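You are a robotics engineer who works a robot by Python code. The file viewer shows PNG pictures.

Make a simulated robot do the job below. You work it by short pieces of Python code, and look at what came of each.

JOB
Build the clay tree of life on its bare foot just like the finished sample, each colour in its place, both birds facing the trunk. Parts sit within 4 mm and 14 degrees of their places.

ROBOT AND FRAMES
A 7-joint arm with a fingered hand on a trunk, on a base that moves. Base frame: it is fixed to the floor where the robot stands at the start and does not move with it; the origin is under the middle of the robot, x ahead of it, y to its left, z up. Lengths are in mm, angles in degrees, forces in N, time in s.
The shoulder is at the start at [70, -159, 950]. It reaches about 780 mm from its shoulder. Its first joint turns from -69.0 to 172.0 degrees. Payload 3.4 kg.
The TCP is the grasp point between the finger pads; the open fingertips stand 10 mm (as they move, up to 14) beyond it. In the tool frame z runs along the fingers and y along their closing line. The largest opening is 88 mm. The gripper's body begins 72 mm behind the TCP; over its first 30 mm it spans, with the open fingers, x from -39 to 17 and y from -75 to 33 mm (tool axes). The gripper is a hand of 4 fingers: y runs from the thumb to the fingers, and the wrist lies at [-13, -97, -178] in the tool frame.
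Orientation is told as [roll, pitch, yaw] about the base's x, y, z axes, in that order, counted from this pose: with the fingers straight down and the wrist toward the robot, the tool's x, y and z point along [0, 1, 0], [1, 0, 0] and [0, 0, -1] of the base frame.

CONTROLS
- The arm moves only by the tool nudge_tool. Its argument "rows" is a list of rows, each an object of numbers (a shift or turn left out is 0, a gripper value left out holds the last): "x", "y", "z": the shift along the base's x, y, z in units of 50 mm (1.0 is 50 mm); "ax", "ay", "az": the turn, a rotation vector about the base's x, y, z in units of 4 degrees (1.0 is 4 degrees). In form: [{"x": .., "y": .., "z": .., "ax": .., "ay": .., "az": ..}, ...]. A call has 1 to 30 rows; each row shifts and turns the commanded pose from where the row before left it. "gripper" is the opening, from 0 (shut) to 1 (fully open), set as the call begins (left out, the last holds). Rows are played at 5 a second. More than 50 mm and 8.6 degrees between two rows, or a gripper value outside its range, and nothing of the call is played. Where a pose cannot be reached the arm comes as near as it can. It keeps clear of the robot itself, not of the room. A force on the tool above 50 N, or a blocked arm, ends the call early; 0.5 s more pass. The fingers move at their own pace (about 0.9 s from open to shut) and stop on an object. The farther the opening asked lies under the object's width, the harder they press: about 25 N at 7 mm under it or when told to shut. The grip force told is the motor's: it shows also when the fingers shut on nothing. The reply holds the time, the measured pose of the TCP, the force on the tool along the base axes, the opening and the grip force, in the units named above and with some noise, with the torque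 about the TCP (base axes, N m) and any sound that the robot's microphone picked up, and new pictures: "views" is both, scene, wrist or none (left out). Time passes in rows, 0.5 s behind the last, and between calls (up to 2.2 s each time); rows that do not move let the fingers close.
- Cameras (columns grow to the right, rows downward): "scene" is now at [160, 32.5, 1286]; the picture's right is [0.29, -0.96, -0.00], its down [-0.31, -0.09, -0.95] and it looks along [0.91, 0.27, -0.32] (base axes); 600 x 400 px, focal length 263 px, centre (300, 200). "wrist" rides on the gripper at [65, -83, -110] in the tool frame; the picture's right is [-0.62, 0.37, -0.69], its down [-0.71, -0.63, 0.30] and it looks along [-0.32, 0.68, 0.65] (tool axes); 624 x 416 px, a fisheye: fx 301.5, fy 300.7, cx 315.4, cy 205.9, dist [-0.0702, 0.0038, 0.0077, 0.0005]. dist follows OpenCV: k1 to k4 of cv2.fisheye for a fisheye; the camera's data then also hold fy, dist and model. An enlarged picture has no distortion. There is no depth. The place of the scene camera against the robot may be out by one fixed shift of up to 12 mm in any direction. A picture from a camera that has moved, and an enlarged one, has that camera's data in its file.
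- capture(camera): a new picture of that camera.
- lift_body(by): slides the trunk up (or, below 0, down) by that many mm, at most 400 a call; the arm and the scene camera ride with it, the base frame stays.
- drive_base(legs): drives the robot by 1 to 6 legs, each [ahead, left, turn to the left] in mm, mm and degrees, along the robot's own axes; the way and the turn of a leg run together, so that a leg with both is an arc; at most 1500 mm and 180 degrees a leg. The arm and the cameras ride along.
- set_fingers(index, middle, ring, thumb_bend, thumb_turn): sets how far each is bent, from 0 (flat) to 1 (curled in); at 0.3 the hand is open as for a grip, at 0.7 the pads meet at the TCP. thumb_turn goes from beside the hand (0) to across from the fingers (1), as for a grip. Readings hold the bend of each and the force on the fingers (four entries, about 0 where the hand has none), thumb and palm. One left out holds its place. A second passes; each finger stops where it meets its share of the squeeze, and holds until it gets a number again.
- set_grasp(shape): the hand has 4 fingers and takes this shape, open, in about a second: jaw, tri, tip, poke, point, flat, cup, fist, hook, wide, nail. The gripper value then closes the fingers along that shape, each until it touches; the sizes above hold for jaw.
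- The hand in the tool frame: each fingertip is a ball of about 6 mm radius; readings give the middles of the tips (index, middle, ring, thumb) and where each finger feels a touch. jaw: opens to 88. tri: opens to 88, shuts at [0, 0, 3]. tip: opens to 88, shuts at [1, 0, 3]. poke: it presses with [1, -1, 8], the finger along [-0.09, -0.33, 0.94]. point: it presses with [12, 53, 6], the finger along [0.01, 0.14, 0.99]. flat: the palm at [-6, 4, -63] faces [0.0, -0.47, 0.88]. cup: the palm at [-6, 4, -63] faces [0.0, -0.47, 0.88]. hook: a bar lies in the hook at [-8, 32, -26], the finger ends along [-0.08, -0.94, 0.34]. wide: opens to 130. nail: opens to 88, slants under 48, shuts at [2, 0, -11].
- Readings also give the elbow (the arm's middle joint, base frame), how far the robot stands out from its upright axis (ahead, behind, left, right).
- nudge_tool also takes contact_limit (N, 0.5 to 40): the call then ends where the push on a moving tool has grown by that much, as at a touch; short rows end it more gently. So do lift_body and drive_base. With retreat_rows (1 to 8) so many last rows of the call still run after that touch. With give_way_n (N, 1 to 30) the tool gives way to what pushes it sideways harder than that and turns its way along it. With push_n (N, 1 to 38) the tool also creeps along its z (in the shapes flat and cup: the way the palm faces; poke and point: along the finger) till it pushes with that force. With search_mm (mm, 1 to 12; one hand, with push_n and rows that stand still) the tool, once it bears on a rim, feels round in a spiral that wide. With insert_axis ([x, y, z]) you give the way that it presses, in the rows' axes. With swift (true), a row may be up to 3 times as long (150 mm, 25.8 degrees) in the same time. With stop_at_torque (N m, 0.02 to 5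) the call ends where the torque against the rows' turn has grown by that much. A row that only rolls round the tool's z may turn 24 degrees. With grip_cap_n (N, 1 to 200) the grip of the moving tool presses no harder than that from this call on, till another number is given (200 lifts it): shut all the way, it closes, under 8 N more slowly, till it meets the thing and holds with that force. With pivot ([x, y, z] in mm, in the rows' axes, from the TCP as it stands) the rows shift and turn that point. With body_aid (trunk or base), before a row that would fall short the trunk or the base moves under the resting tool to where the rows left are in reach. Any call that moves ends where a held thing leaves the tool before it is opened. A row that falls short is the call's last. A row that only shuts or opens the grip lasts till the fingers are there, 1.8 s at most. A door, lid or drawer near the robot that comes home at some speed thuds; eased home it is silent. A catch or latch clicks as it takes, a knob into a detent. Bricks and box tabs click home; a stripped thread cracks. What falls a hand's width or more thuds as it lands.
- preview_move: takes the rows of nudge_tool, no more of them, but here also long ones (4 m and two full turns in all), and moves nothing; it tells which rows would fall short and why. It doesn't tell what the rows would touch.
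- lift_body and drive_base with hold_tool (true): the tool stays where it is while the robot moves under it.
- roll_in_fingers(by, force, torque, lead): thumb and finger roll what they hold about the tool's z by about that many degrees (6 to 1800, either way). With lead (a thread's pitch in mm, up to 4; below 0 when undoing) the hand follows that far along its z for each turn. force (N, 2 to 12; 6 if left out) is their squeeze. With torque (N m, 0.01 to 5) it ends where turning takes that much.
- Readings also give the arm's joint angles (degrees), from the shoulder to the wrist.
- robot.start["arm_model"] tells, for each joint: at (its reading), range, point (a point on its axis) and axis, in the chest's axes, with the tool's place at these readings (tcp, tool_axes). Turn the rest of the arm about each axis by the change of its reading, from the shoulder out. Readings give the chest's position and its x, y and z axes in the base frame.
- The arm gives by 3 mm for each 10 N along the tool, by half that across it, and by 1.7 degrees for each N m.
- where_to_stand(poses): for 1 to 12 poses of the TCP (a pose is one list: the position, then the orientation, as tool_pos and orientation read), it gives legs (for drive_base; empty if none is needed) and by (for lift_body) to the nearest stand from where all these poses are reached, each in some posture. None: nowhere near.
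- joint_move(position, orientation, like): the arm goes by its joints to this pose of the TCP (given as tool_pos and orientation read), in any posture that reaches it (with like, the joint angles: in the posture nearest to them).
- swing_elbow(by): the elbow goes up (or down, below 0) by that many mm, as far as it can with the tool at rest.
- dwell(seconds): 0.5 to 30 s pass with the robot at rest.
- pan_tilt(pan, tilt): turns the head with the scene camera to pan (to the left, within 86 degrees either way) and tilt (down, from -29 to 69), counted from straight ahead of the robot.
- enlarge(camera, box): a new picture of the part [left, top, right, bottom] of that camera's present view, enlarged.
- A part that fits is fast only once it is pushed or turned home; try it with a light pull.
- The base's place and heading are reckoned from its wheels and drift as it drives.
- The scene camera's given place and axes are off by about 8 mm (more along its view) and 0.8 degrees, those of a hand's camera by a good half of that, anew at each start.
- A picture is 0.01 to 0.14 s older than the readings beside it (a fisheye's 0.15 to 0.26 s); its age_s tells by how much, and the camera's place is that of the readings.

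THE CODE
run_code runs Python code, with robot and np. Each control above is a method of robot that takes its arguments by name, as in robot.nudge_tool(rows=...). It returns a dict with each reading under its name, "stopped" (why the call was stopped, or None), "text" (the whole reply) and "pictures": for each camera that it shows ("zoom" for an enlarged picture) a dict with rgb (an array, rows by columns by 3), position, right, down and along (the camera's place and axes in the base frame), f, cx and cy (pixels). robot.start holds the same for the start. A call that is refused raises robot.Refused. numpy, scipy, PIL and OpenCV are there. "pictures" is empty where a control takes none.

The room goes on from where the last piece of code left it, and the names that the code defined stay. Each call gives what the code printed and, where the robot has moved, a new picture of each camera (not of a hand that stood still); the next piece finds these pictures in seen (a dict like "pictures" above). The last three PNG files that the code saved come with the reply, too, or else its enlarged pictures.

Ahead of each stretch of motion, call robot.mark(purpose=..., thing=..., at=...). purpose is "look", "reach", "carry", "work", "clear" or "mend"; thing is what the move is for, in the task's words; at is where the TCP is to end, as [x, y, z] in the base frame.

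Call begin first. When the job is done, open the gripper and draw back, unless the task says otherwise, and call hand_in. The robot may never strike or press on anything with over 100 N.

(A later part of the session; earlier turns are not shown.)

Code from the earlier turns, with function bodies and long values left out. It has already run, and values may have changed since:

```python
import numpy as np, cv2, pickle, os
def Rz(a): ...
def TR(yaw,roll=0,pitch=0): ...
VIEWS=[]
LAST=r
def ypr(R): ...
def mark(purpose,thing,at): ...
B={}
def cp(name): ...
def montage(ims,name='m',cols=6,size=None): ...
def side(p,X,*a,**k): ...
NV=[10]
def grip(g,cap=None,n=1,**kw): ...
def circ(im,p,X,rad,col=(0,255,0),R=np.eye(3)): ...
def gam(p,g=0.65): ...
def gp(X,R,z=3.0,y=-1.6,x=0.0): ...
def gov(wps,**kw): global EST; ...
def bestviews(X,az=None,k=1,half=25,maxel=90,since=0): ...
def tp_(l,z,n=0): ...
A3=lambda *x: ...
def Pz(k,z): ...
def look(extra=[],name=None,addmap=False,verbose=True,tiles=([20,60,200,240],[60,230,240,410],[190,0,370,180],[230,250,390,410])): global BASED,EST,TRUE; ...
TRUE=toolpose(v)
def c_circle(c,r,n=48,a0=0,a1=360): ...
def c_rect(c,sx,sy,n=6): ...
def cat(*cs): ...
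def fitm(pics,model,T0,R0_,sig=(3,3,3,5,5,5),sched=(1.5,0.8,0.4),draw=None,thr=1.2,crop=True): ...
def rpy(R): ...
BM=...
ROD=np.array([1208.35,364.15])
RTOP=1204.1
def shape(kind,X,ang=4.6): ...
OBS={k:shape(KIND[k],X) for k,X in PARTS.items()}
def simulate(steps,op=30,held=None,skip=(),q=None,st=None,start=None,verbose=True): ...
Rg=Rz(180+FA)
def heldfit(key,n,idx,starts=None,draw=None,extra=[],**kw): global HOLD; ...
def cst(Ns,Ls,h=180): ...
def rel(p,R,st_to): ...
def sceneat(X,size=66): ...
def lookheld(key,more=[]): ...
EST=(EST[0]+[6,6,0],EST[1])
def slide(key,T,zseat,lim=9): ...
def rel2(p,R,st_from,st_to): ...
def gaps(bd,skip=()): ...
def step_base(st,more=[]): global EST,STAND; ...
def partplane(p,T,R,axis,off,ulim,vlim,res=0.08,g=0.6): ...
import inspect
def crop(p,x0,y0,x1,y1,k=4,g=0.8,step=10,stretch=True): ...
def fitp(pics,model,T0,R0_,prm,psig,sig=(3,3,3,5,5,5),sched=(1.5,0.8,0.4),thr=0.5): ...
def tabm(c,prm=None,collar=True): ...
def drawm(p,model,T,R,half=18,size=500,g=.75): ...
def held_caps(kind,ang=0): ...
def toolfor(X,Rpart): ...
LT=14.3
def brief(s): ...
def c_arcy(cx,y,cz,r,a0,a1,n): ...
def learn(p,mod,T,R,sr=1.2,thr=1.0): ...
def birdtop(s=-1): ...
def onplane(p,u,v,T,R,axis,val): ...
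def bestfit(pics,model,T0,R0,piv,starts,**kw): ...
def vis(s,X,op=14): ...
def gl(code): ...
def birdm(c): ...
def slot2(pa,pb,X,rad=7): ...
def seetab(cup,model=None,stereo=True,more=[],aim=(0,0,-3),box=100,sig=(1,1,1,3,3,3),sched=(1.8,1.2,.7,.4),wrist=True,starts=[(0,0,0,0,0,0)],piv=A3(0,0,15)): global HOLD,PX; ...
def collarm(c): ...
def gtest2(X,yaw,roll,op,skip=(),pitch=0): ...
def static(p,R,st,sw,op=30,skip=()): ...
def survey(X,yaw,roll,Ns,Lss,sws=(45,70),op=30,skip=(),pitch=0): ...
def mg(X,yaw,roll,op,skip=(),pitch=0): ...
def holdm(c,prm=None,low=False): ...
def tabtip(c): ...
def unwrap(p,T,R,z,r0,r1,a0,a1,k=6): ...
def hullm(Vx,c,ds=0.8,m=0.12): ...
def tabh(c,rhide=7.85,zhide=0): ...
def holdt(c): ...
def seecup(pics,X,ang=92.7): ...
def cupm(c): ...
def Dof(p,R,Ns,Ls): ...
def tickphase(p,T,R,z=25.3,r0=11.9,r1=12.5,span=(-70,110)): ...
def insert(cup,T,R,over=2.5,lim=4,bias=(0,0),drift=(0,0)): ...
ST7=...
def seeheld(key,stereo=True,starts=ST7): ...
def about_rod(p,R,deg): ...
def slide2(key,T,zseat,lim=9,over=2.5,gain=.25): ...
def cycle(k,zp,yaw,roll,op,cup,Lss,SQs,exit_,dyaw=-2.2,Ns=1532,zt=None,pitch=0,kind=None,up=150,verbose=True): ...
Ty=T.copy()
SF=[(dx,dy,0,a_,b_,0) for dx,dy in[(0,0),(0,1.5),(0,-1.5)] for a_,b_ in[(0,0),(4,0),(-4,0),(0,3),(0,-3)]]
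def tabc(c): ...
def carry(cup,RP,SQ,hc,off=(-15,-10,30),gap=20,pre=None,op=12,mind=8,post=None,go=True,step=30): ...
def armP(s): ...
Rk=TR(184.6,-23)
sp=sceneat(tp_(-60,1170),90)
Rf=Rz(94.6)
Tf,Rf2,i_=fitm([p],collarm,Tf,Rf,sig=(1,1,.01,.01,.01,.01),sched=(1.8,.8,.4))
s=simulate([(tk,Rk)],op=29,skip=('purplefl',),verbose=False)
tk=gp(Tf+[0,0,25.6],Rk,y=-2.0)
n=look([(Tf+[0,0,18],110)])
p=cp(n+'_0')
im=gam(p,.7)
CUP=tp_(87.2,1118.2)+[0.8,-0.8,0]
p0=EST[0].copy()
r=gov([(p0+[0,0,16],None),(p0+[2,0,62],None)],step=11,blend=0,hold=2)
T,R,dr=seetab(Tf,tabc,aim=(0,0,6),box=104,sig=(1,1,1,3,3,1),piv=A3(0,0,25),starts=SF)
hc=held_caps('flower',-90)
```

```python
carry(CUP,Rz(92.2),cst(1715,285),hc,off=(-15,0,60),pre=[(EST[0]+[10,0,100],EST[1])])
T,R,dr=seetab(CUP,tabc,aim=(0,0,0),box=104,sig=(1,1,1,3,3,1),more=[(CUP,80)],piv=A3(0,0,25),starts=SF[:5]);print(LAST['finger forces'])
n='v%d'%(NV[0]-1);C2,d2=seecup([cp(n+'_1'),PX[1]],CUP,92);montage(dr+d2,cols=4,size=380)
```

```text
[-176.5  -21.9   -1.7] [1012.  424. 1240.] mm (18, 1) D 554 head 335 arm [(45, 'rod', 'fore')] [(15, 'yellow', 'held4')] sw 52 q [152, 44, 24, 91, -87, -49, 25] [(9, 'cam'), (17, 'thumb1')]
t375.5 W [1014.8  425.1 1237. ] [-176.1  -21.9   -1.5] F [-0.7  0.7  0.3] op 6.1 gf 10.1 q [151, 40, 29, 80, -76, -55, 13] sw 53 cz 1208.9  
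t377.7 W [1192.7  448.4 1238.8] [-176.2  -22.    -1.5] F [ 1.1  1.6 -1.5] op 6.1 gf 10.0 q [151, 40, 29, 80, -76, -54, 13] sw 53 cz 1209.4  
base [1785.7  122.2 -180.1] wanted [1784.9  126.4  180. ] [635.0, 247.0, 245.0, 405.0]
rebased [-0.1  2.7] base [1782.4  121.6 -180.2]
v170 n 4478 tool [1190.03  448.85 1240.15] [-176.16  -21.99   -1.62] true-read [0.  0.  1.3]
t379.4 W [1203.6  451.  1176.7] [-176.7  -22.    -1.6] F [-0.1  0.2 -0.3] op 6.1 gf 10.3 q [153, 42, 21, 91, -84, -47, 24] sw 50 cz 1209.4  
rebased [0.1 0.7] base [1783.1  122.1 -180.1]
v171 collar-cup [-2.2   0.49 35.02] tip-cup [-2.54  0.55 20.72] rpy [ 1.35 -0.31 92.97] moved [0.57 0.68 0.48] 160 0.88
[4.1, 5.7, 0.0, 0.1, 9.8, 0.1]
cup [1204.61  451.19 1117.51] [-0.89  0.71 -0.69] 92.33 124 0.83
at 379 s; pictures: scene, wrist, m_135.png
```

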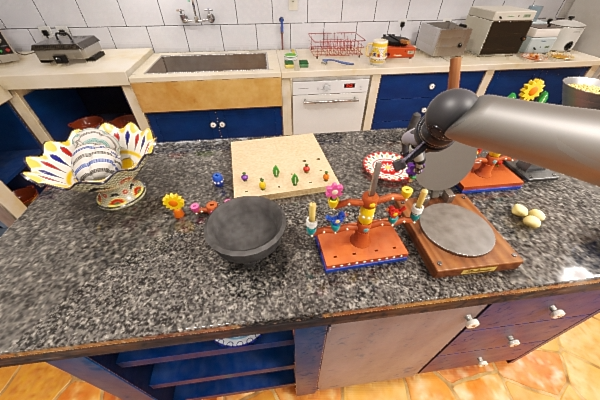

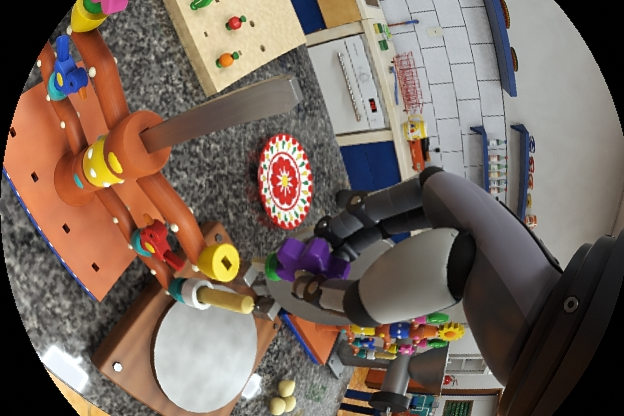

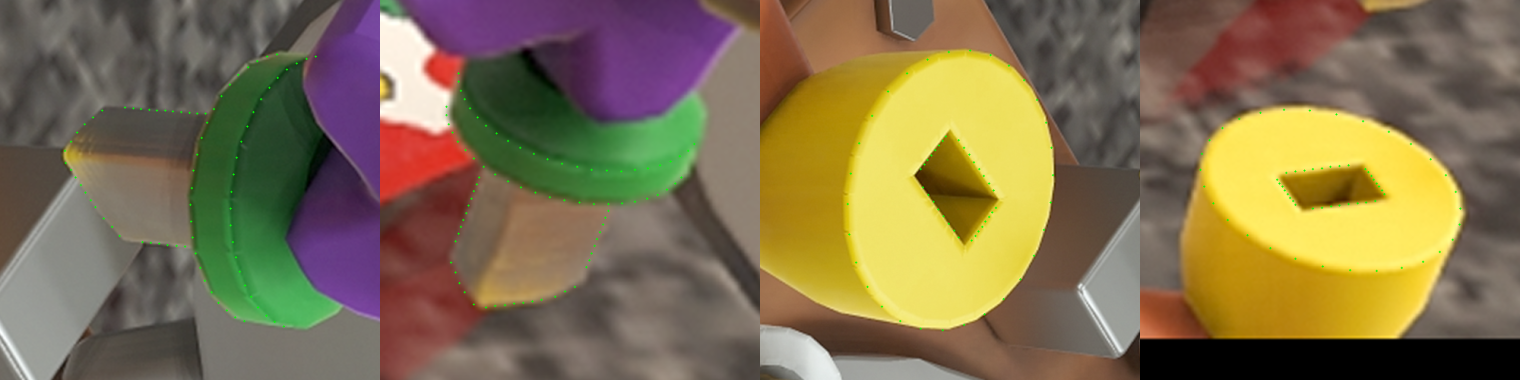

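```python
CUP=C2;t,Rt=toolfor(CUP+[0,0,LT+3.5],Rz(92.4))
s=simulate([(t,Rt),(t-[0,0,20],Rt)],op=29,verbose=False);print(brief(s))
r=gov([(t,Rt)],step=9,rstep=2,hold=2)
T,R,dr=seetab(CUP,tabc,aim=(0,0,0),box=104,sig=(1,1,1,3,3,1),piv=A3(0,0,25),starts=SF[:5]);montage(dr)
```

```text
mm (18, 1) D 443 head 341 arm [] [(17, 'yellow', 'index1')] sw 48 q [149, 43, 20, 92, -88, -44, 28]
t380.5 W [1204.2  450.4 1159.6] [-177.1  -21.6   -0.3] F [-0.5  0.1 -0.3] op 6.1 gf 10.1 q [151, 43, 22, 91, -85, -47, 25] sw 50 cz 1209.6  
v173 collar-cup [-1.53  1.28 17.46] tip-cup [-1.3   0.93  3.17] rpy [-0.9   1.41 91.7 ] moved [-1.19  1.33 -1.77] 158 0.7
at 381 s; pictures: scene, wrist, m_136.png
```

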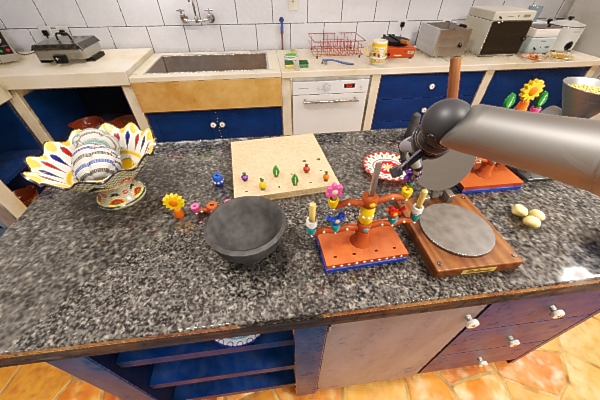

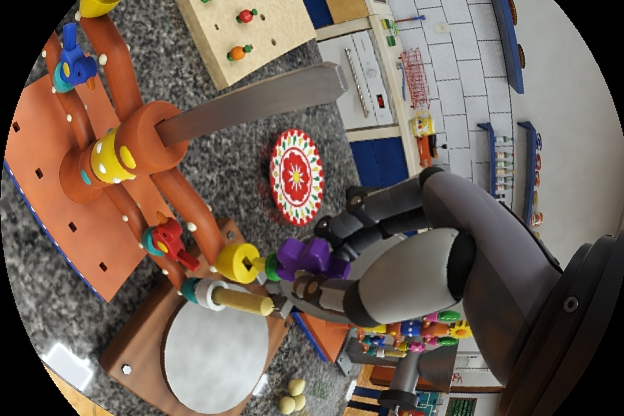

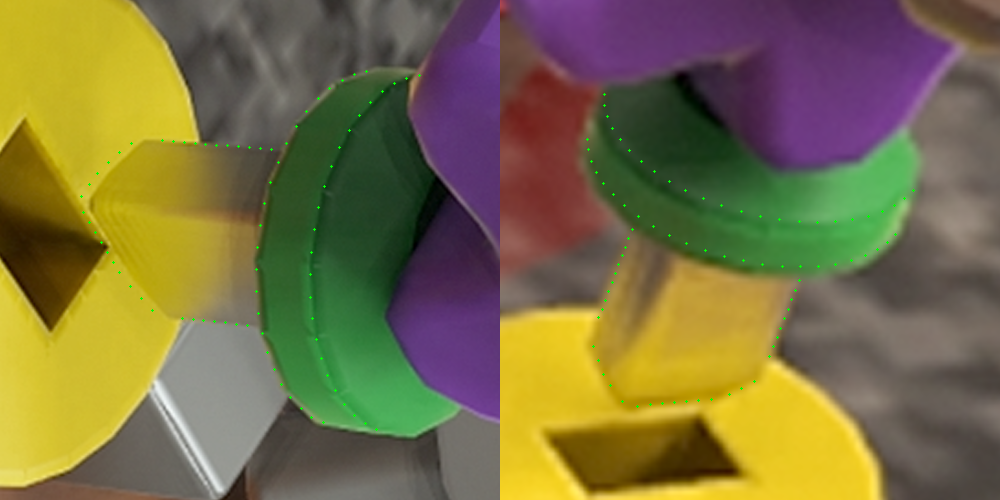

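```python
C3,d2=seecup(PX,CUP,92.4)
for st in [(0,0,0),(1.2,-1.3,1.8)]:
    T2,R2,i_=fitm(PX,tabc,T+st,Rz(92.4),sig=(1,1,1,2,2,1),sched=(1.2,.7,.4),thr=.5);print((T2-R2@A3(0,0,LT)-C3).round(2),rpy(R2),i_)
for q in PX:
    Ta,Ra,i_=fitm([q],tabc,T2,R2,sig=(.3,.3,.3,1,1,1),sched=(.8,.4),thr=.5);print((Ta-T2).round(2),rpy(Ra),i_['inl'])
montage([drawm(q,tabc,T2,R2) for q in PX]+d2,cols=4,size=380)
```

```text
cup [1204.5   451.34 1117.34] [-0.1   0.16 -0.17] 92.39 123 0.89
[-1.19  0.78  3.33] [-0.92  1.4  91.62] {'n': 156, 'inl': 0.71, 'd': array([-0.  ,  0.  , -0.  , -1.37, -0.97, -0.77])}
[-1.2   0.78  3.33] [-0.91  1.39 91.7 ] {'n': 158, 'inl': 0.69, 'd': array([-1.21,  1.3 , -1.8 , -1.35, -0.96, -0.68])}
[ 0.19 -0.16  0.45] [ 0.03  0.26 91.58] 0.91
[ 0.16 -0.31 -0.25] [ 0.21  0.03 90.74] 0.87
at 381 s; pictures: m_137.png
```

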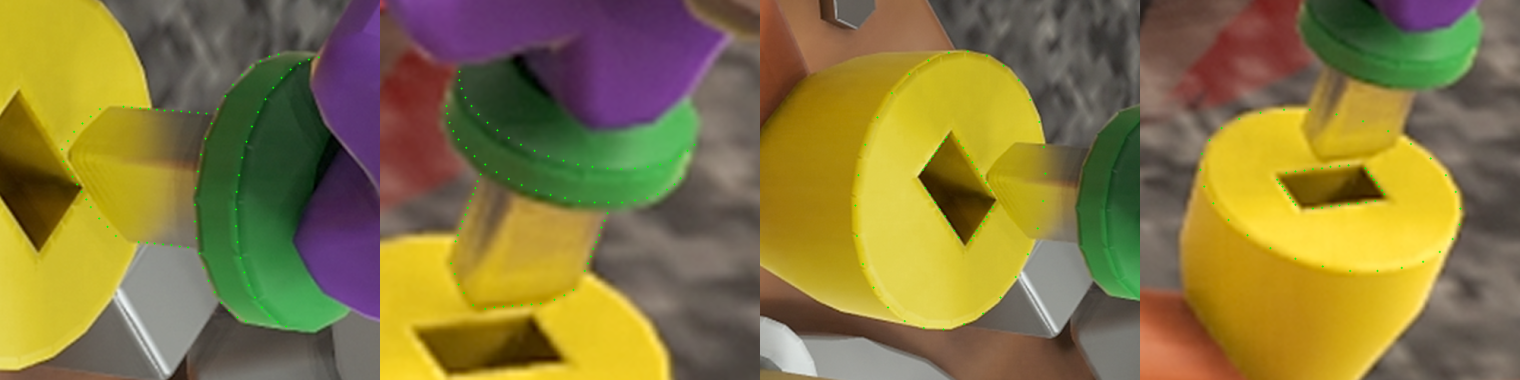

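```python
T=T-0.55*A3(-1.19,1.33,-1.77);R=Rz(92);HOLD=(TRUE[1].T@(T-TRUE[0]),TRUE[1].T@R)
r=insert(CUP,T,R,over=1.5,lim=3)
T,R,dr=seetab(CUP,collarm,aim=(0,0,0),box=104,sig=(.6,.6,.6,.7,.7,.05),piv=A3(0,0,23));montage(dr+[gam(PX[1])])
```

```text
t382.7 W [1206.4  449.5 1140. ] [-177.1  -21.6   -0.3] F [-0.4  0.4  0.2] op 6.0 gf 9.9 q [150, 43, 20, 93, -88, -45, 28] sw 49 cz 1209.3  
insert: stopped None force [-0.52, 0.27, 0.22] ff [3.7, 6.6, 0.1, 0.0, 10.3, 0.0]
v175 collar-cup [ 0.98  0.07 -1.47] tip-cup [  0.84   0.25 -15.77] rpy [ 0.51 -0.76 92.07] moved [0.24 0.12 0.42] 93 0.84
at 383 s; pictures: scene, wrist, m_138.png
```

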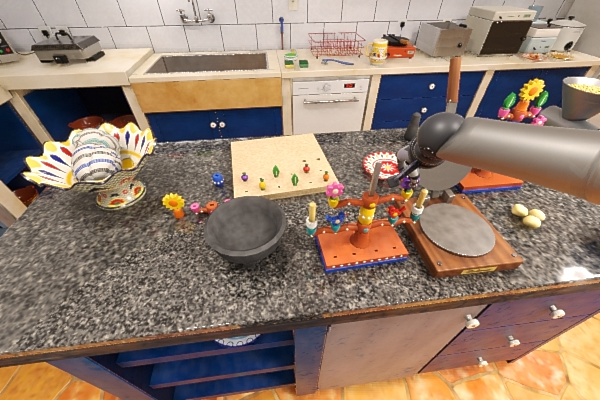

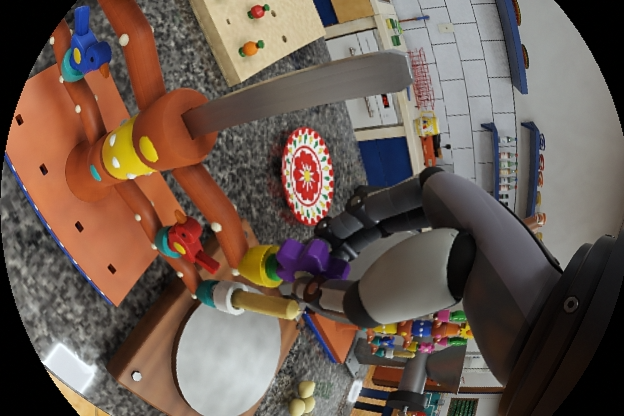

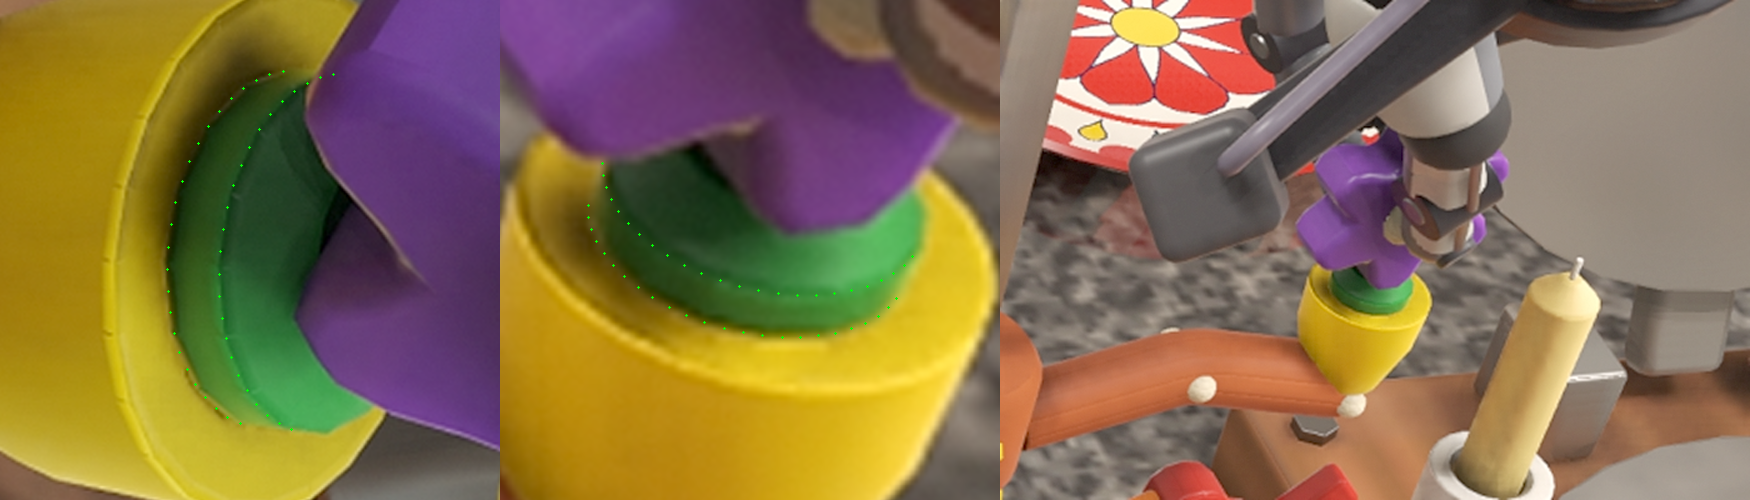

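```python
OBS['purplefl']=shape('flower',T+[0,0,1],2.4)
print(OBS['bbead'],OBS['ybead']);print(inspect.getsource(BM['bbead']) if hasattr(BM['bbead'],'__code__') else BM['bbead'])
Hb_=B['bbead'].copy();bv=bestviews(Hb_-[0,0,21],k=3,half=24,since=len(VIEWS)-80);print(bv)
montage([side(cp(nm),Hb_-[0,0,21],half=(28,30),res=.12) for nm,_ in bv])
```

```text
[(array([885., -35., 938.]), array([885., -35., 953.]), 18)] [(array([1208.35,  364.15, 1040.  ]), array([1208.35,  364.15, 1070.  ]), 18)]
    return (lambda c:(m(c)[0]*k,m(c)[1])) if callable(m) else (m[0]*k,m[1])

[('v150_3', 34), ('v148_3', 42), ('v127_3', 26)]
at 383 s; pictures: m_139.png
```

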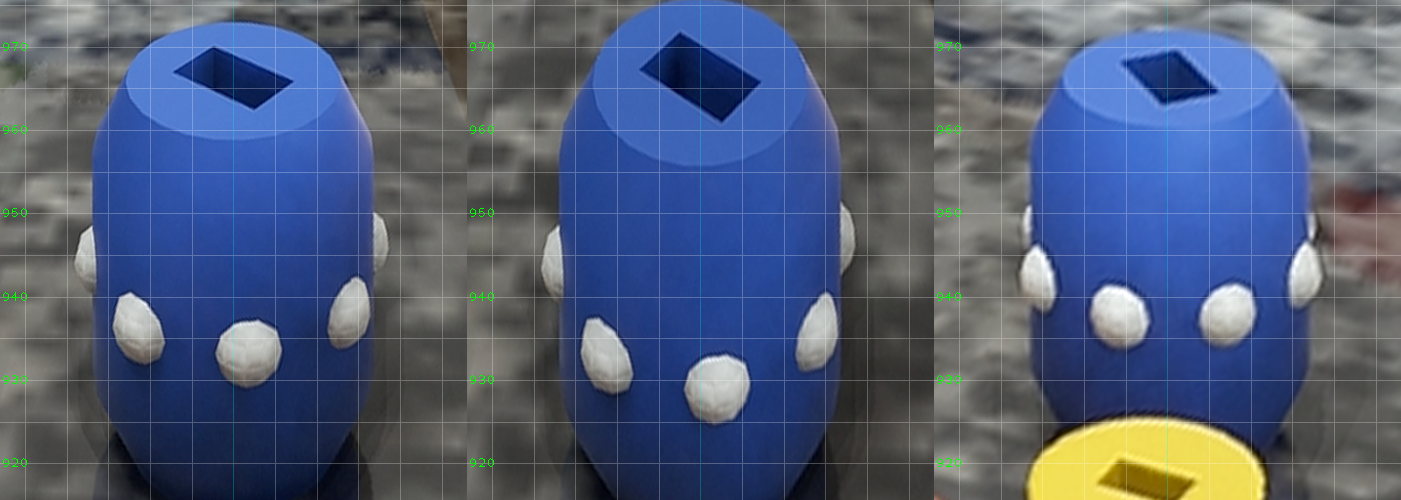

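```python
yaws=list(range(110,231,10));print('      ',' '.join('%6d'%y for y in yaws))
for nm,X,sk in [('pk',Hb_-[0,0,15],('bbead',)),('pl',np.r_[ROD,1141],())]:
    for roll in (14,20,28): print('%-2s %2d '%(nm,roll),' '.join('%3d/%2d'%mg(X,y,roll,48,sk) for y in yaws))
ex=[(EST[0]+[0,0,48],EST[1]),(A3(1170,440,1240),TR(184,-15)),(A3(1120,330,1240),TR(165,5))]
for yaw,roll in[(140,22),(130,22)]:
  Rk=TR(yaw,roll);tk=gp(Hb_-[0,0,15],Rk,y=-2.5);Rp=TR(yaw+39.8,roll);top=gp(np.r_[ROD,RTOP+27+18],Rp,y=-2.5);seat=gp(np.r_[ROD,1141],Rp,y=-2.5)
  for Ls in (60,120):
    SP=cst(1532,Ls);w=rel(tk+[15,0,150],Rk,SP)
    s=simulate(ex+[w,('base',SP),(tk+[0,0,50],Rk),(tk,Rk)],op=48,skip=('bbead',),verbose=False);print(yaw,Ls,w[0].round(),brief(s))
    SQ=cst(1700,175)
    s2=simulate([(tk+[0,0,110],Rk),(rel2(top+[-12,0,8],Rp,SP,SQ)[0],Rp),('base',SQ),(top,Rp),(seat,Rp)],op=46,q=s['q'],st=s['st'],start=s['start'],skip=('bbead','floor'),verbose=False);print('   ',brief(s2))
```

```text
110    120    130    140    150    160    170    180    190    200    210    220    230
pk 14   30/42  30/41  30/45  30/60  30/60  30/60  30/60  30/60  30/60  30/45  30/42  30/41  30/42
pk 20   30/60  30/60  30/60  30/60  30/60  30/60  30/60  30/60  30/40  30/36  30/34  30/34  30/37
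pk 28   30/60  30/60  30/60  22/60  20/60  23/60  30/42  30/34  30/28  30/24  30/24  30/27  30/32
pl 14    7/41   7/41   7/41   7/41   7/41   7/41   7/41   7/41   7/41   7/41   7/41   7/41   7/41
pl 20   11/44  11/44  11/44  11/44  11/44  11/44  11/44  11/44  11/44  11/44  11/44  11/44  11/44
pl 28   16/60  16/60  16/60  16/60  16/60  16/60  16/60  16/60  16/60  16/45  16/41  16/40  16/42
140 60 [1079.  188. 1104.] mm (18, 1) D 542 head 301 arm [] [(16, 'purplefl', 'index1')] sw 17 q [104, -3, 18, 50, -70, -28, 105]
    mm (21, 2) D 540 head 316 arm [(44, 'rod', 'flange')] [(12, 'rod', 'thenar'), (24, 'yellow', 'middle1')] sw 77 q [136, 67, 42, 75, -52, -53, 2]
140 120 [1079.  128. 1104.] mm (13, 2) D 556 head 293 arm [] [(16, 'purplefl', 'index1')] sw 19 q [100, -10, 20, 41, -67, -34, 104]
    mm (14, 2) D 554 head 304 arm [(44, 'rod', 'flange')] [(12, 'rod', 'thenar'), (24, 'yellow', 'middle1')] sw 76 q [136, 67, 42, 75, -52, -53, 2]
130 60 [1080.  188. 1104.] mm (17, 2) D 548 head 293 arm [] [(16, 'purplefl', 'index1')] sw 15 q [103, -6, 16, 46, -69, -36, 114]
    mm (17, 2) D 546 head 302 arm [(44, 'rod', 'flange')] [(12, 'rod', 'thenar'), (24, 'yellow', 'middle1')] sw 73 q [146, 66, 32, 82, -60, -47, 19]
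130 120 [1080.  128. 1104.] mm (10, 2) D 564 head 286 arm [] [(16, 'purplefl', 'index1')] sw 18 q [96, -13, 19, 34, -66, -43, 111]
    mm (10, 2) D 562 head 290 arm [(44, 'rod', 'flange')] [(12, 'rod', 'thenar'), (24, 'yellow', 'middle1')] sw 73 q [146, 66, 32, 82, -60, -47, 19]
at 383 s; pictures: none, as the robot has not moved
```

```python
Rk=TR(145,24);tk=gp(Hb_-[0,0,15],Rk,y=-2.5);SP=cst(1532,65);w=rel(tk+[15,0,150],Rk,SP)
mark('clear','purple flower',ex[0][0])
grip(30/88,200)
r=gov(ex[:1],step=16,hold=1)
n=look([(CUP+[0,0,15],110)]);sp=sceneat(Ty+[0,10,5],84)
T,R,i_=fitm([cp(n+'_0'),sp],collarm,CUP,Rz(92),sig=(1,1,1,.1,.1,.01),sched=(1.8,.8,.4));print(T-tp_(87.2,1117.6),rpy(R),i_)
s=simulate(ex[1:]+[w,('base',SP),(tk+[0,0,36],Rk)],op=48,verbose=False);print(brief(s))
montage([gam(cp(n+'_0')),gam(sp)])
```

```text
t383.9 W [1206.3  449.4 1139.8] [-177.   -21.5   -0.2] F [-0.2 -0.1  0.3] op 28.8 gf 0.1 q [150, 43, 20, 93, -88, -45, 28] sw 49 cz 1209.3  
   tips [[7.0, 20.0, 3.6], [-6.5, 19.3, 3.3], [-20.9, -6.2, -49.1], [0.0, -22.7, 2.2]] ff [0.0, 0.0, 0.0, 0.1, 0.0, 0.1] tq [0.0, 0.02, -0.01]
t385.2 W [1205.9  449.9 1188.2] [-176.9  -21.5   -0.3] F [ 0.4  0.2 -0.3] op 29.1 gf 0.0 q [153, 42, 23, 89, -81, -50, 21] sw 51 cz 1209.3  
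v177 n 3618 tool [1204.13  449.51 1188.68] [-177.    -21.54   -0.25] true-read [-1.7 -0.4  0.5]
[ 1.51 -0.9  -0.09] [ 0.08 -0.11 92.  ] {'n': 88, 'inl': 0.9, 'd': array([ 1.6 , -0.81,  0.  ,  0.11,  0.09,  0.  ])}
mm (19, 1) D 535 head 304 arm [] [(21, 'bbead', 'thumb1')] sw 18 q [110, 0, 19, 55, -68, -24, 100]
at 385 s; pictures: scene, wrist, m_140.png
```

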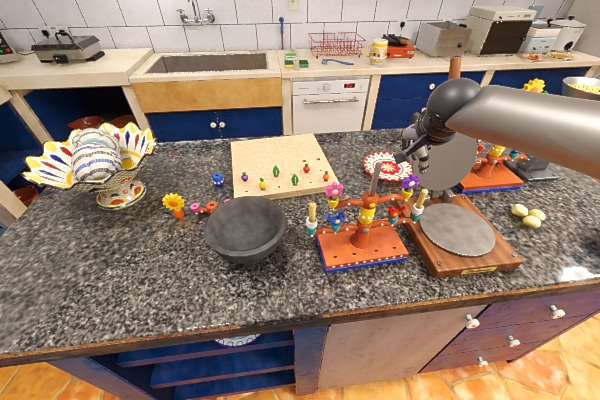

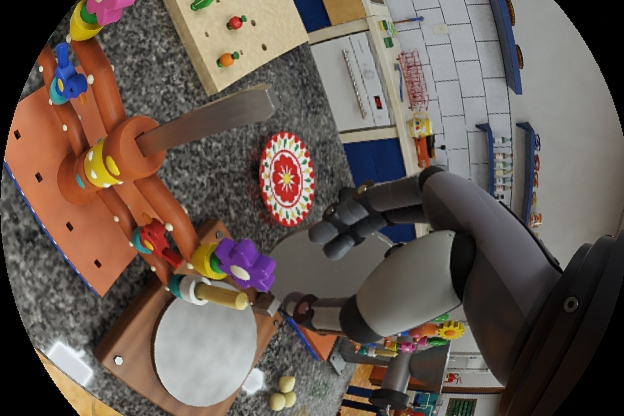

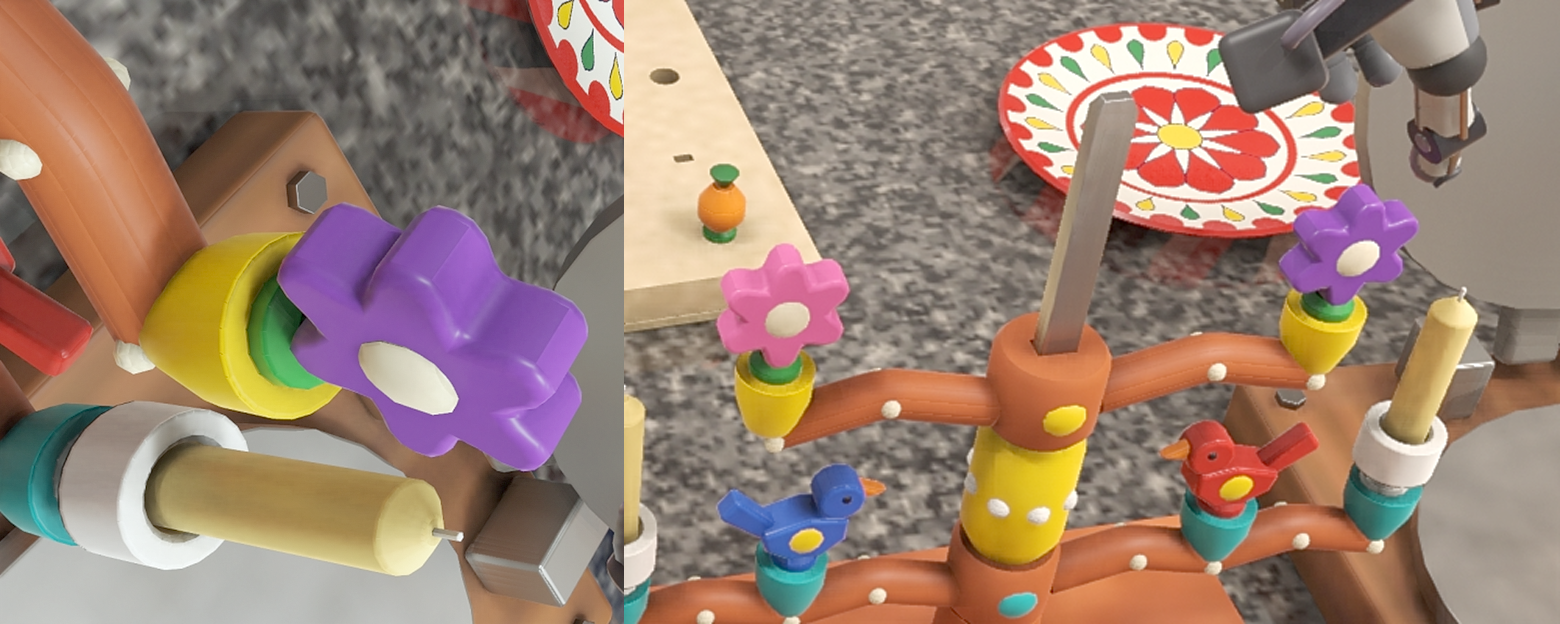

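```python
mark('reach','blue bead',tk)
r=gov(ex[1:]+[w],step=34,rstep=7,blend=35,gripper=49/88)
n=step_base(SP)
r=gov([(tk+[0,0,75],Rk),(tk+[0,0,36],Rk)],step=22,blend=12,hold=2)
n=look([(Hb_-[0,0,10],125)]);print(TRUE[0]-tk)
sp=sceneat(Hb_-[0,0,15],44);pics=[cp(n+'_0'),sp];dr=[]
T,R,i_=fitm(pics,BM['bbead'],Hb_,Rz(52.6+90),sig=(2,2,1,.5,.5,3),sched=(2.5,1.5,.8,.4),draw=dr);print(T-Hb_,rpy(R),i_)
montage(dr)
```

```text
t389.0 W [1080.6  185.  1102.4] [144.9  23.8  -0.1] F [-0.  -0.2  0.4] op 48.7 gf 0.0 q [125, 4, 26, 65, -64, -33, 92] sw 24 cz 1209.1  
t391.3 W [ 898.9  -26.3 1102.6] [144.6  23.9   0. ] F [0.4 0.5 1.2] op 48.7 gf 0.0 q [126, 5, 26, 65, -64, -33, 92] sw 24 cz 1209.1  
base [1600.9  -89.1 -180.2] wanted [1601.9  -93.6  180. ] [743.0, 257.0, 250.0, 264.0]
rebased [-0.   3.9] base [1603.2  -86.6 -180.2]
v179 n 3745 tool [ 901.32  -23.23 1107.51] [144.61  23.95   0.01] true-read [ 0.  -0.   4.9]
t393.2 W [885.1 -29.7 985.9] [145.1  23.9   0. ] F [-0.4 -0.1 -0.4] op 48.7 gf 0.0 q [110, -1, 18, 55, -66, -23, 99] sw 17 cz 1209.2  
rebased [0.1 2.8] base [1601.2  -88.  -180.2]
v180 n 4420 tool [883.18 -31.72 991.8 ] [145.11  23.8    0.23] true-read [ 0.  -0.   5.9]
[ 0.45  1.65 37.46]
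[-0.46 -0.11 -0.23] [ -0.04   0.07 142.96] {'n': 179, 'inl': 0.88, 'd': array([-0.46, -0.11, -0.23, -0.01, -0.08,  0.36])}
at 393 s; pictures: scene, wrist, m_141.png
```

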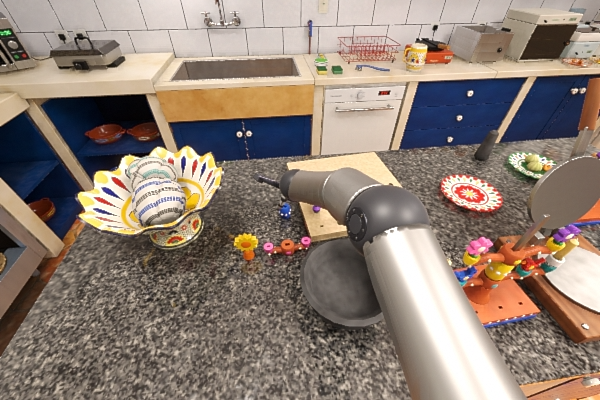

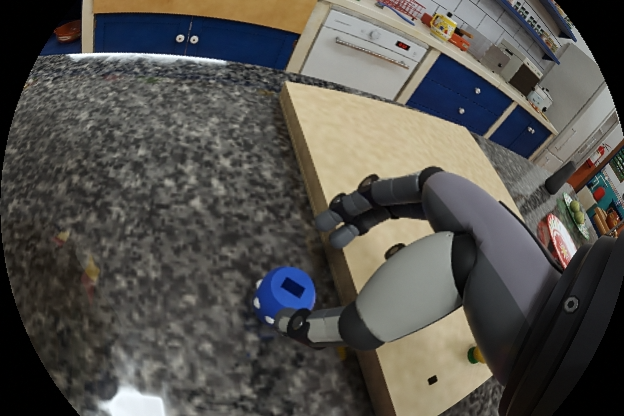

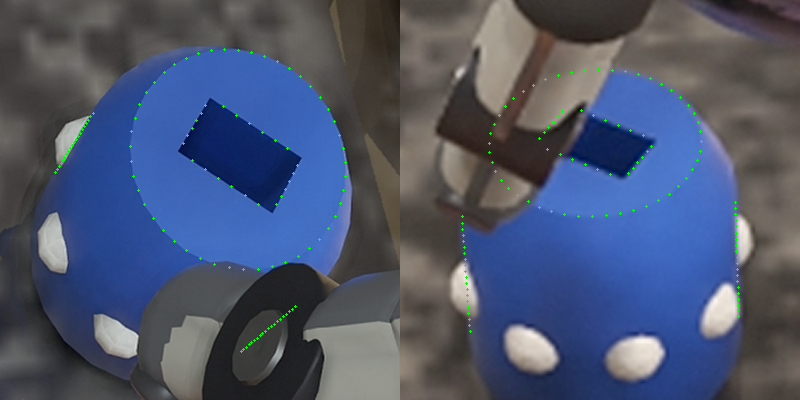

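```python
Hb_=T.copy();Rbb=Rz(rpy(R)[2]);tk=gp(Hb_-[0,0,15],Rk,y=-3.0)
r=gov([(tk+[0,0,26],Rk),(tk,Rk)],step=10,blend=0,contact_limit=3,hold=2)
HOLD=(EST[1].T@(Hb_-EST[0]),EST[1].T@Rbb)
n,idx=lookheld('bbead');print(TRUE[0]-tk,r['stopped'],LAST['finger forces'])
HOLD=(TRUE[1].T@(Hb_-TRUE[0]),TRUE[1].T@Rbb);dr=[];T,R=heldfit('bbead',n,idx,draw=dr,sig=(2,2,.2,.3,.3,2));print(TRUE[1].T@(T-[0,0,15]-TRUE[0]))
montage(dr)
```

```text
t395.4 W [881.2 -34.  948.4] [145.1  24.1  -0.3] F [-0.3 -0.4  0.4] op 48.7 gf 0.1 q [105, -3, 16, 52, -69, -21, 104] sw 15 cz 1206.8  
v182 n 3380 tool [882.64 -34.25 953.92] [145.1   24.06  -0.17] true-read [ 1.5 -0.2  5.5]
[ 0.78 -1.06 -0.2 ] None [0.1, 0.0, 0.1, 0.0, 0.0, 0.1]
held [883.66 -36.11 966.58] [ -0.07   0.18 142.98] {'n': 107, 'inl': 0.92, 'd': array([ 0.04, -0.19,  0.21, -0.05, -0.19,  0.02])} moved [ 0.04 -0.19  0.21]
[-0.09 -1.9   2.51]
at 395 s; pictures: scene, wrist, m_142.png
```

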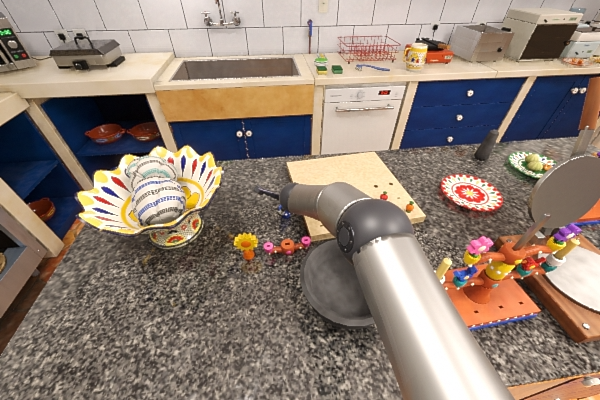

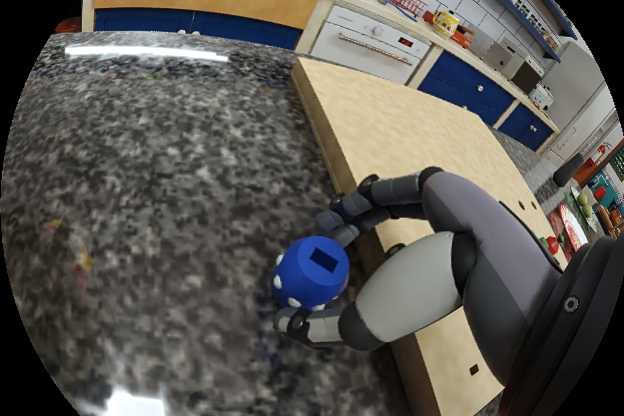

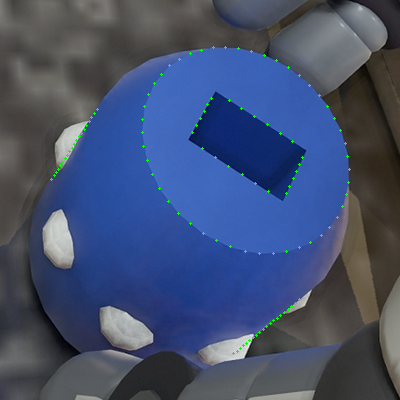

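```python
r=grip(0,16,n=3)
mark('carry','blue bead',np.r_[ROD,1144])
p0=EST[0].copy()
r=gov([(p0+[0,0,20],None),(p0+[4,6,110],None)],step=18,blend=0,hold=2)
SB=[(0,0,0,0,0,0),(1.5,0,0,0,0,0),(-1.5,0,0,0,0,0),(0,1.5,0,0,0,0),(0,-1.5,0,0,0,0),(0,0,0,0,0,5),(0,0,0,0,0,-5)]
T,R,dr=seeheld('bbead',starts=SB);print(LAST['finger forces']);montage(dr)
OBS.pop('bbead',None)
hcb=[(HOLD[0]+HOLD[1]@A3(0,0,-14),HOLD[0]+HOLD[1]@A3(0,0,-28),18)]
t,Rt=toolfor(np.r_[ROD,RTOP+42.1+18],Rg);SQ=cst(1700,175);w=rel(t+[-12,0,8],Rt,SQ)
s2=simulate([w,('base',SQ),(t,Rt)],op=26,held=hcb,verbose=False);print(w[0].round(),ypr(Rt),brief(s2),vis(s2,np.r_[ROD,RTOP+30],20))
```

```text
t397.2 W [881.3 -33.8 948.3] [145.1  24.1  -0.3] F [0.1 0.1 0. ] op 23.2 gf 15.9 q [105, -3, 16, 52, -69, -21, 104] sw 15 cz 1206.8  
   tips [[6.7, 16.9, 2.8], [-7.0, 17.2, 2.8], [-20.9, -6.2, -51.5], [-0.1, -21.9, 3.1]] ff [7.5, 8.8, 0.1, 0.0, 15.4, 0.1] tq [0.02, 0.01, 0.01]
t399.6 W [ 884.2  -29.1 1058.3] [145.1  24.1  -0.3] F [ 0.1 -0.3 -0.4] op 23.2 gf 15.9 q [118, 2, 24, 59, -65, -30, 93] sw 22 cz 1210.0  
v183 n 6100 tool [ 885.9   -28.63 1063.43] [145.12  24.07  -0.17] true-read [1.7 0.5 5.1]
held [ 886.15  -30.   1076.15] [  0.96   1.13 141.64] {'n': 169, 'inl': 0.85, 'd': array([-0.  , -0.  , -0.  ,  0.  ,  0.02,  0.02])} moved [-0.76  0.48  0.05]
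  hole off [-321.99 -395.22 -170.04] angles [ -1.29  -0.79 -40.76]
[7.6, 9.3, 0.1, 0.0, 16.1, 0.0]
[1027.  262. 1260.] [-174.1    23.05   -1.23] mm (28, 2) D 539 head 318 arm [] [(13, 'rod', 'held0')] sw 82 q [137, 58, 52, 58, -45, -70, -5] [(7, 'thumb1'), (15, 'middle1')]
at 400 s; pictures: scene, wrist, m_143.png
```

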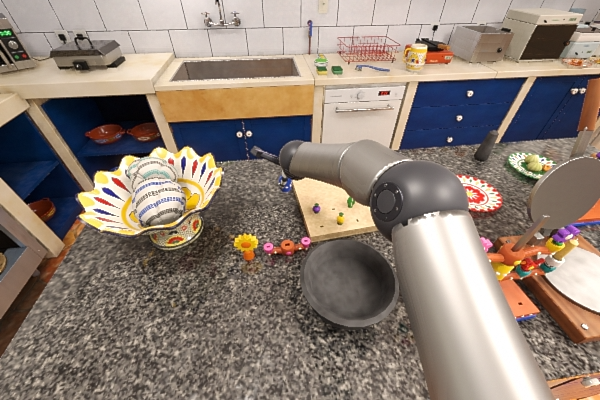

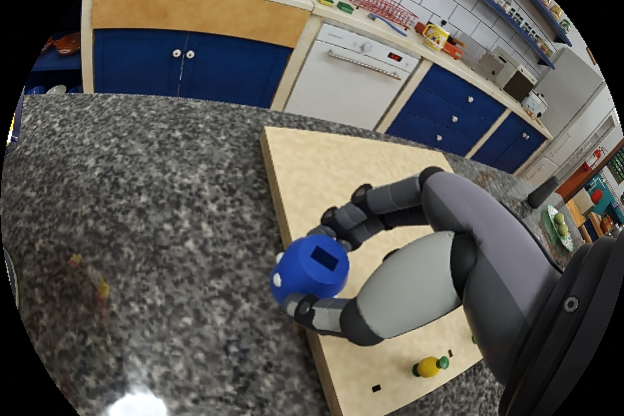

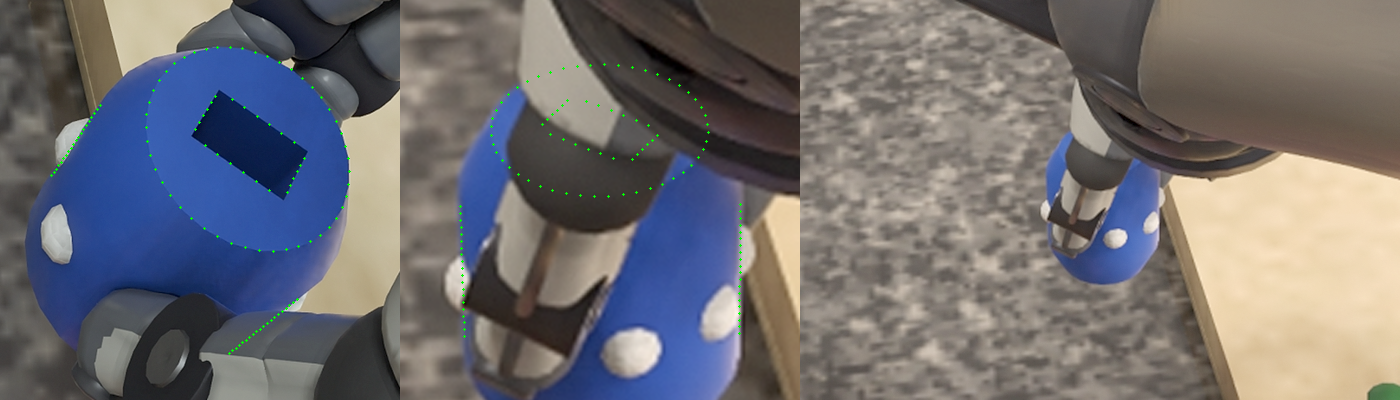

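```python
BB0=BM['bbead']
def bbm(c):
    az=np.degrees(np.arctan2(c[1],c[0]));return cat(BB0(c),c_circle([0,0,-42.1],12.7,16,az-45,az+51))
BM['bbead']=bbm
r=gov([w],step=30)
n=step_base(SQ)
r=gov([(t,Rt)],step=12,hold=2)
T,R,dr=seeheld('bbead',starts=SB);montage(dr)
```

```text
t403.0 W [1027.5  264.1 1256. ] [-174.3   23.1   -1.5] F [ 0.4  0.5 -0.2] op 23.1 gf 16.0 q [135, 54, 51, 52, -42, -71, -7] sw 79 cz 1210.5  
t405.2 W [1191.4  365.7 1253.7] [-174.3   23.1   -1.4] F [ 0.4  0.1 -0.9] op 22.4 gf 16.2 q [135, 54, 51, 52, -42, -71, -7] sw 79 cz 1210.8  
base [1767.8   14.9 -180.5] wanted [1769.9   16.4  180. ] [626.0, 249.0, 255.0, 494.0]
rebased [0.1 1.1] base [1767.7   15.3 -180.3]
v185 n 6519 tool [1190.65  364.92 1258.61] [-174.28   23.25   -1.21] true-read [ 0.  -0.   4.9]
t406.5 W [1207.4  365.7 1250.2] [-174.1   23.1   -1.4] F [-0.2  0.2 -0.5] op 22.4 gf 16.1 q [139, 58, 49, 59, -44, -69, -4] sw 81 cz 1210.8  
rebased [-0.1  4.3] base [1764.    12.4 -180.4]
v186 n 6514 tool [1203.86  363.28 1251.99] [-174.27   23.17   -1.21] true-read [ 0.  -0.   1.8]
held [1206.12  362.94 1265.06] [   2.19   -0.3  -178.11] {'n': 220, 'inl': 0.72, 'd': array([-0.  ,  0.01, -0.01,  0.02,  0.08,  0.01])} moved [0.92 0.71 0.39]
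  hole off [-2.39 -2.82 18.89] angles [-2.2   0.21 -0.51]
at 407 s; pictures: scene, wrist, m_144.png
```

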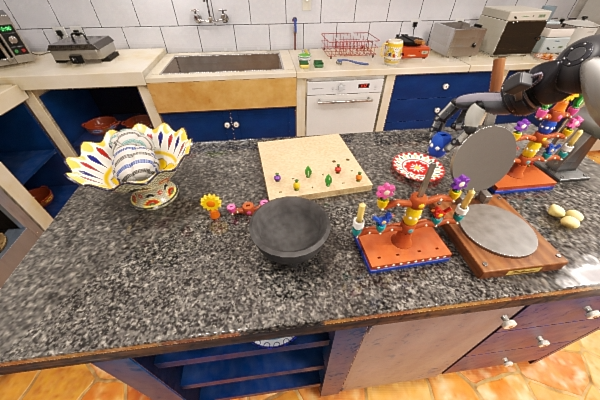

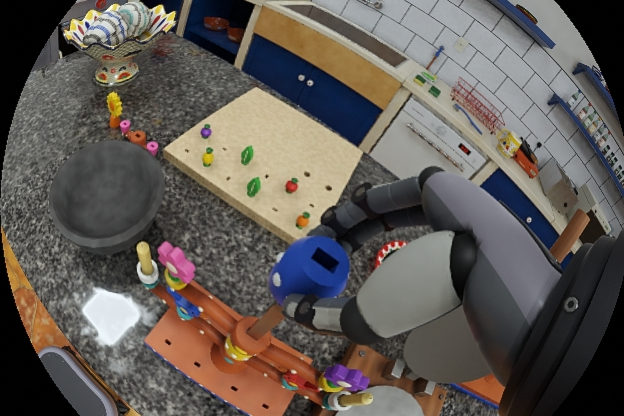

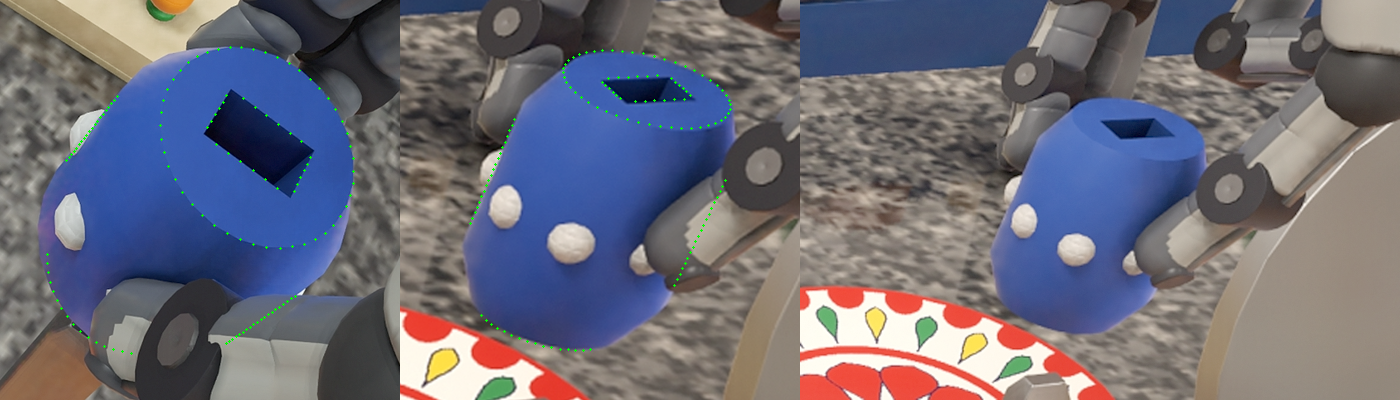

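```python
def lathe(prof,n=40): 
    a=np.linspace(0,2*np.pi,n,endpoint=False);return np.vstack([np.c_[r_*np.cos(a),r_*np.sin(a),0*a+z] for r_,z in prof])
BV=lathe([(12.7,0),(16.8,-10.3),(16.8,-31.8),(12.7,-42.1)])
def bbm(c): return cat(c_circle([0,0,0],12.7,40),c_rect([0,0,0],7.7,12.7),hullm(BV,c,1.6))
BM['bbead']=bbm
dr=[];Tq,Rq,i_=fitm([cp('v182_0'),cp('v180_0'),cp('v150_3')],bbm,Hb_,Rbb,sig=(1,1,1,2,2,1),draw=dr);print(Tq-Hb_,rpy(Rq),i_)
sp=cp([v['name'] for v in VIEWS if v['cam']=='scene'][-1]+'_0')
T,R=heldfit('bbead','v186',[0],starts=ST7,extra=[sp],draw=dr);print(T-R@A3(0,0,42.1)-np.r_[ROD,RTOP]);montage(dr,cols=3)
```

```text
[-0.1   0.02 -0.16] [  0.11  -0.48 142.85] {'n': 343, 'inl': 0.85, 'd': array([-0.1 ,  0.02, -0.16,  0.2 ,  0.45, -0.11])}
held [1206.11  362.98 1265.  ] [   1.94   -0.57 -177.76] {'n': 245, 'inl': 0.7, 'd': array([-0.01,  0.  , -0.01,  0.07,  0.04,  0.02])} moved [-0.01  0.04 -0.06]
[-2.6  -2.62 18.83]
at 407 s; pictures: m_145.png
```

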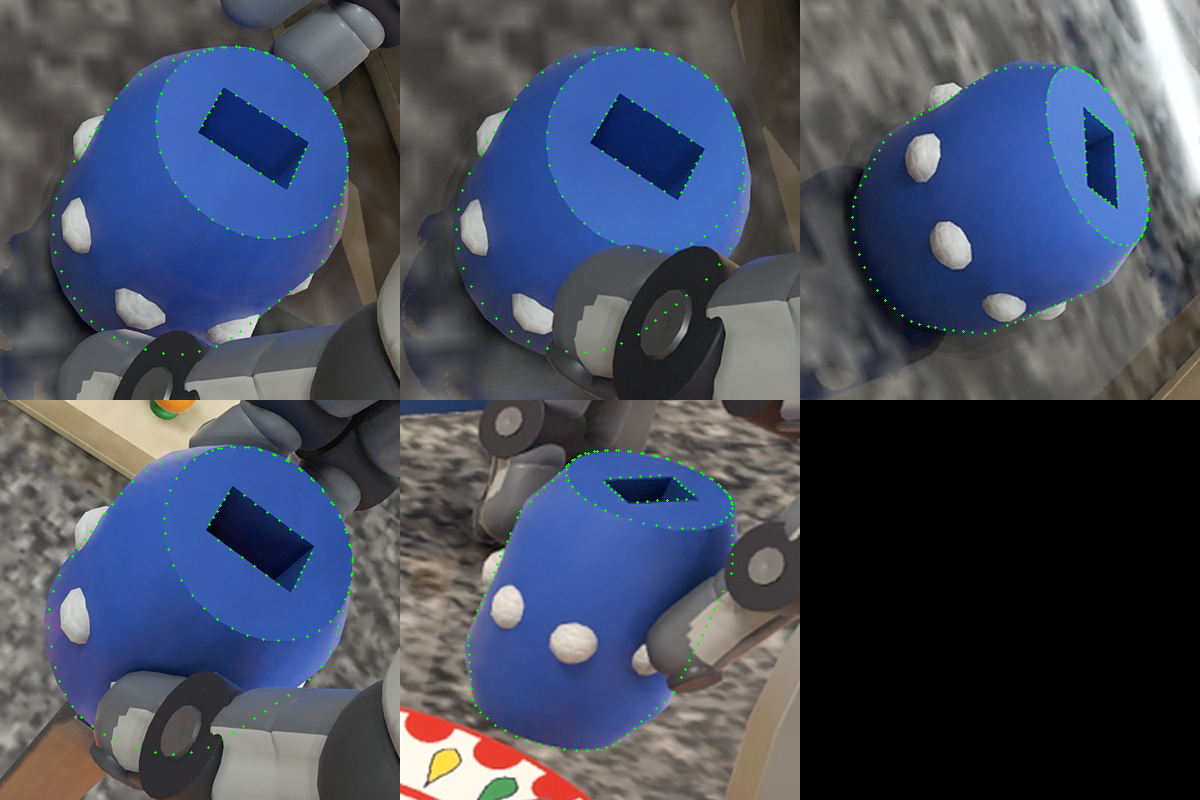

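```python
BV=lathe([(12.7,0),(16.8,-8.5),(16.8,-33.6),(12.7,-42.1)])
T,R=heldfit('bbead','v186',[0],starts=ST7[:1],extra=[sp])
t,Rt=toolfor(np.r_[ROD,RTOP+42.1+3],Rg)
r=gov([(t,Rt)],step=8,rstep=2,hold=2)
T,R,dr=seeheld('bbead');montage(dr)
```

```text
held [1206.12  362.97 1265.02] [   2.07   -0.64 -178.73] {'n': 250, 'inl': 0.75, 'd': array([-0.  , -0.  , -0.01, -0.07, -0.06, -0.82])} moved [ 0.01 -0.01  0.02]
t407.6 W [1204.1  365.2 1234.1] [-172.9   20.9   -0.7] F [-0.5 -0.1 -0.8] op 22.4 gf 15.9 q [139, 59, 48, 62, -46, -68, -5] sw 80 cz 1210.8  
v188 n 6372 tool [1206.5   365.23 1237.5 ] [-173.1    21.03   -0.49] true-read [2.4 0.  3.4]
held [1207.77  364.72 1248.97] [  -0.22    0.16 -177.15] {'n': 227, 'inl': 0.73, 'd': array([ 0.  , -0.  ,  0.  , -0.  , -0.02,  0.11])} moved [-0.89  0.27 -1.55]
  hole off [-0.47  0.74  2.77] angles [ 0.22 -0.15  0.45]
at 408 s; pictures: scene, wrist, m_146.png
```

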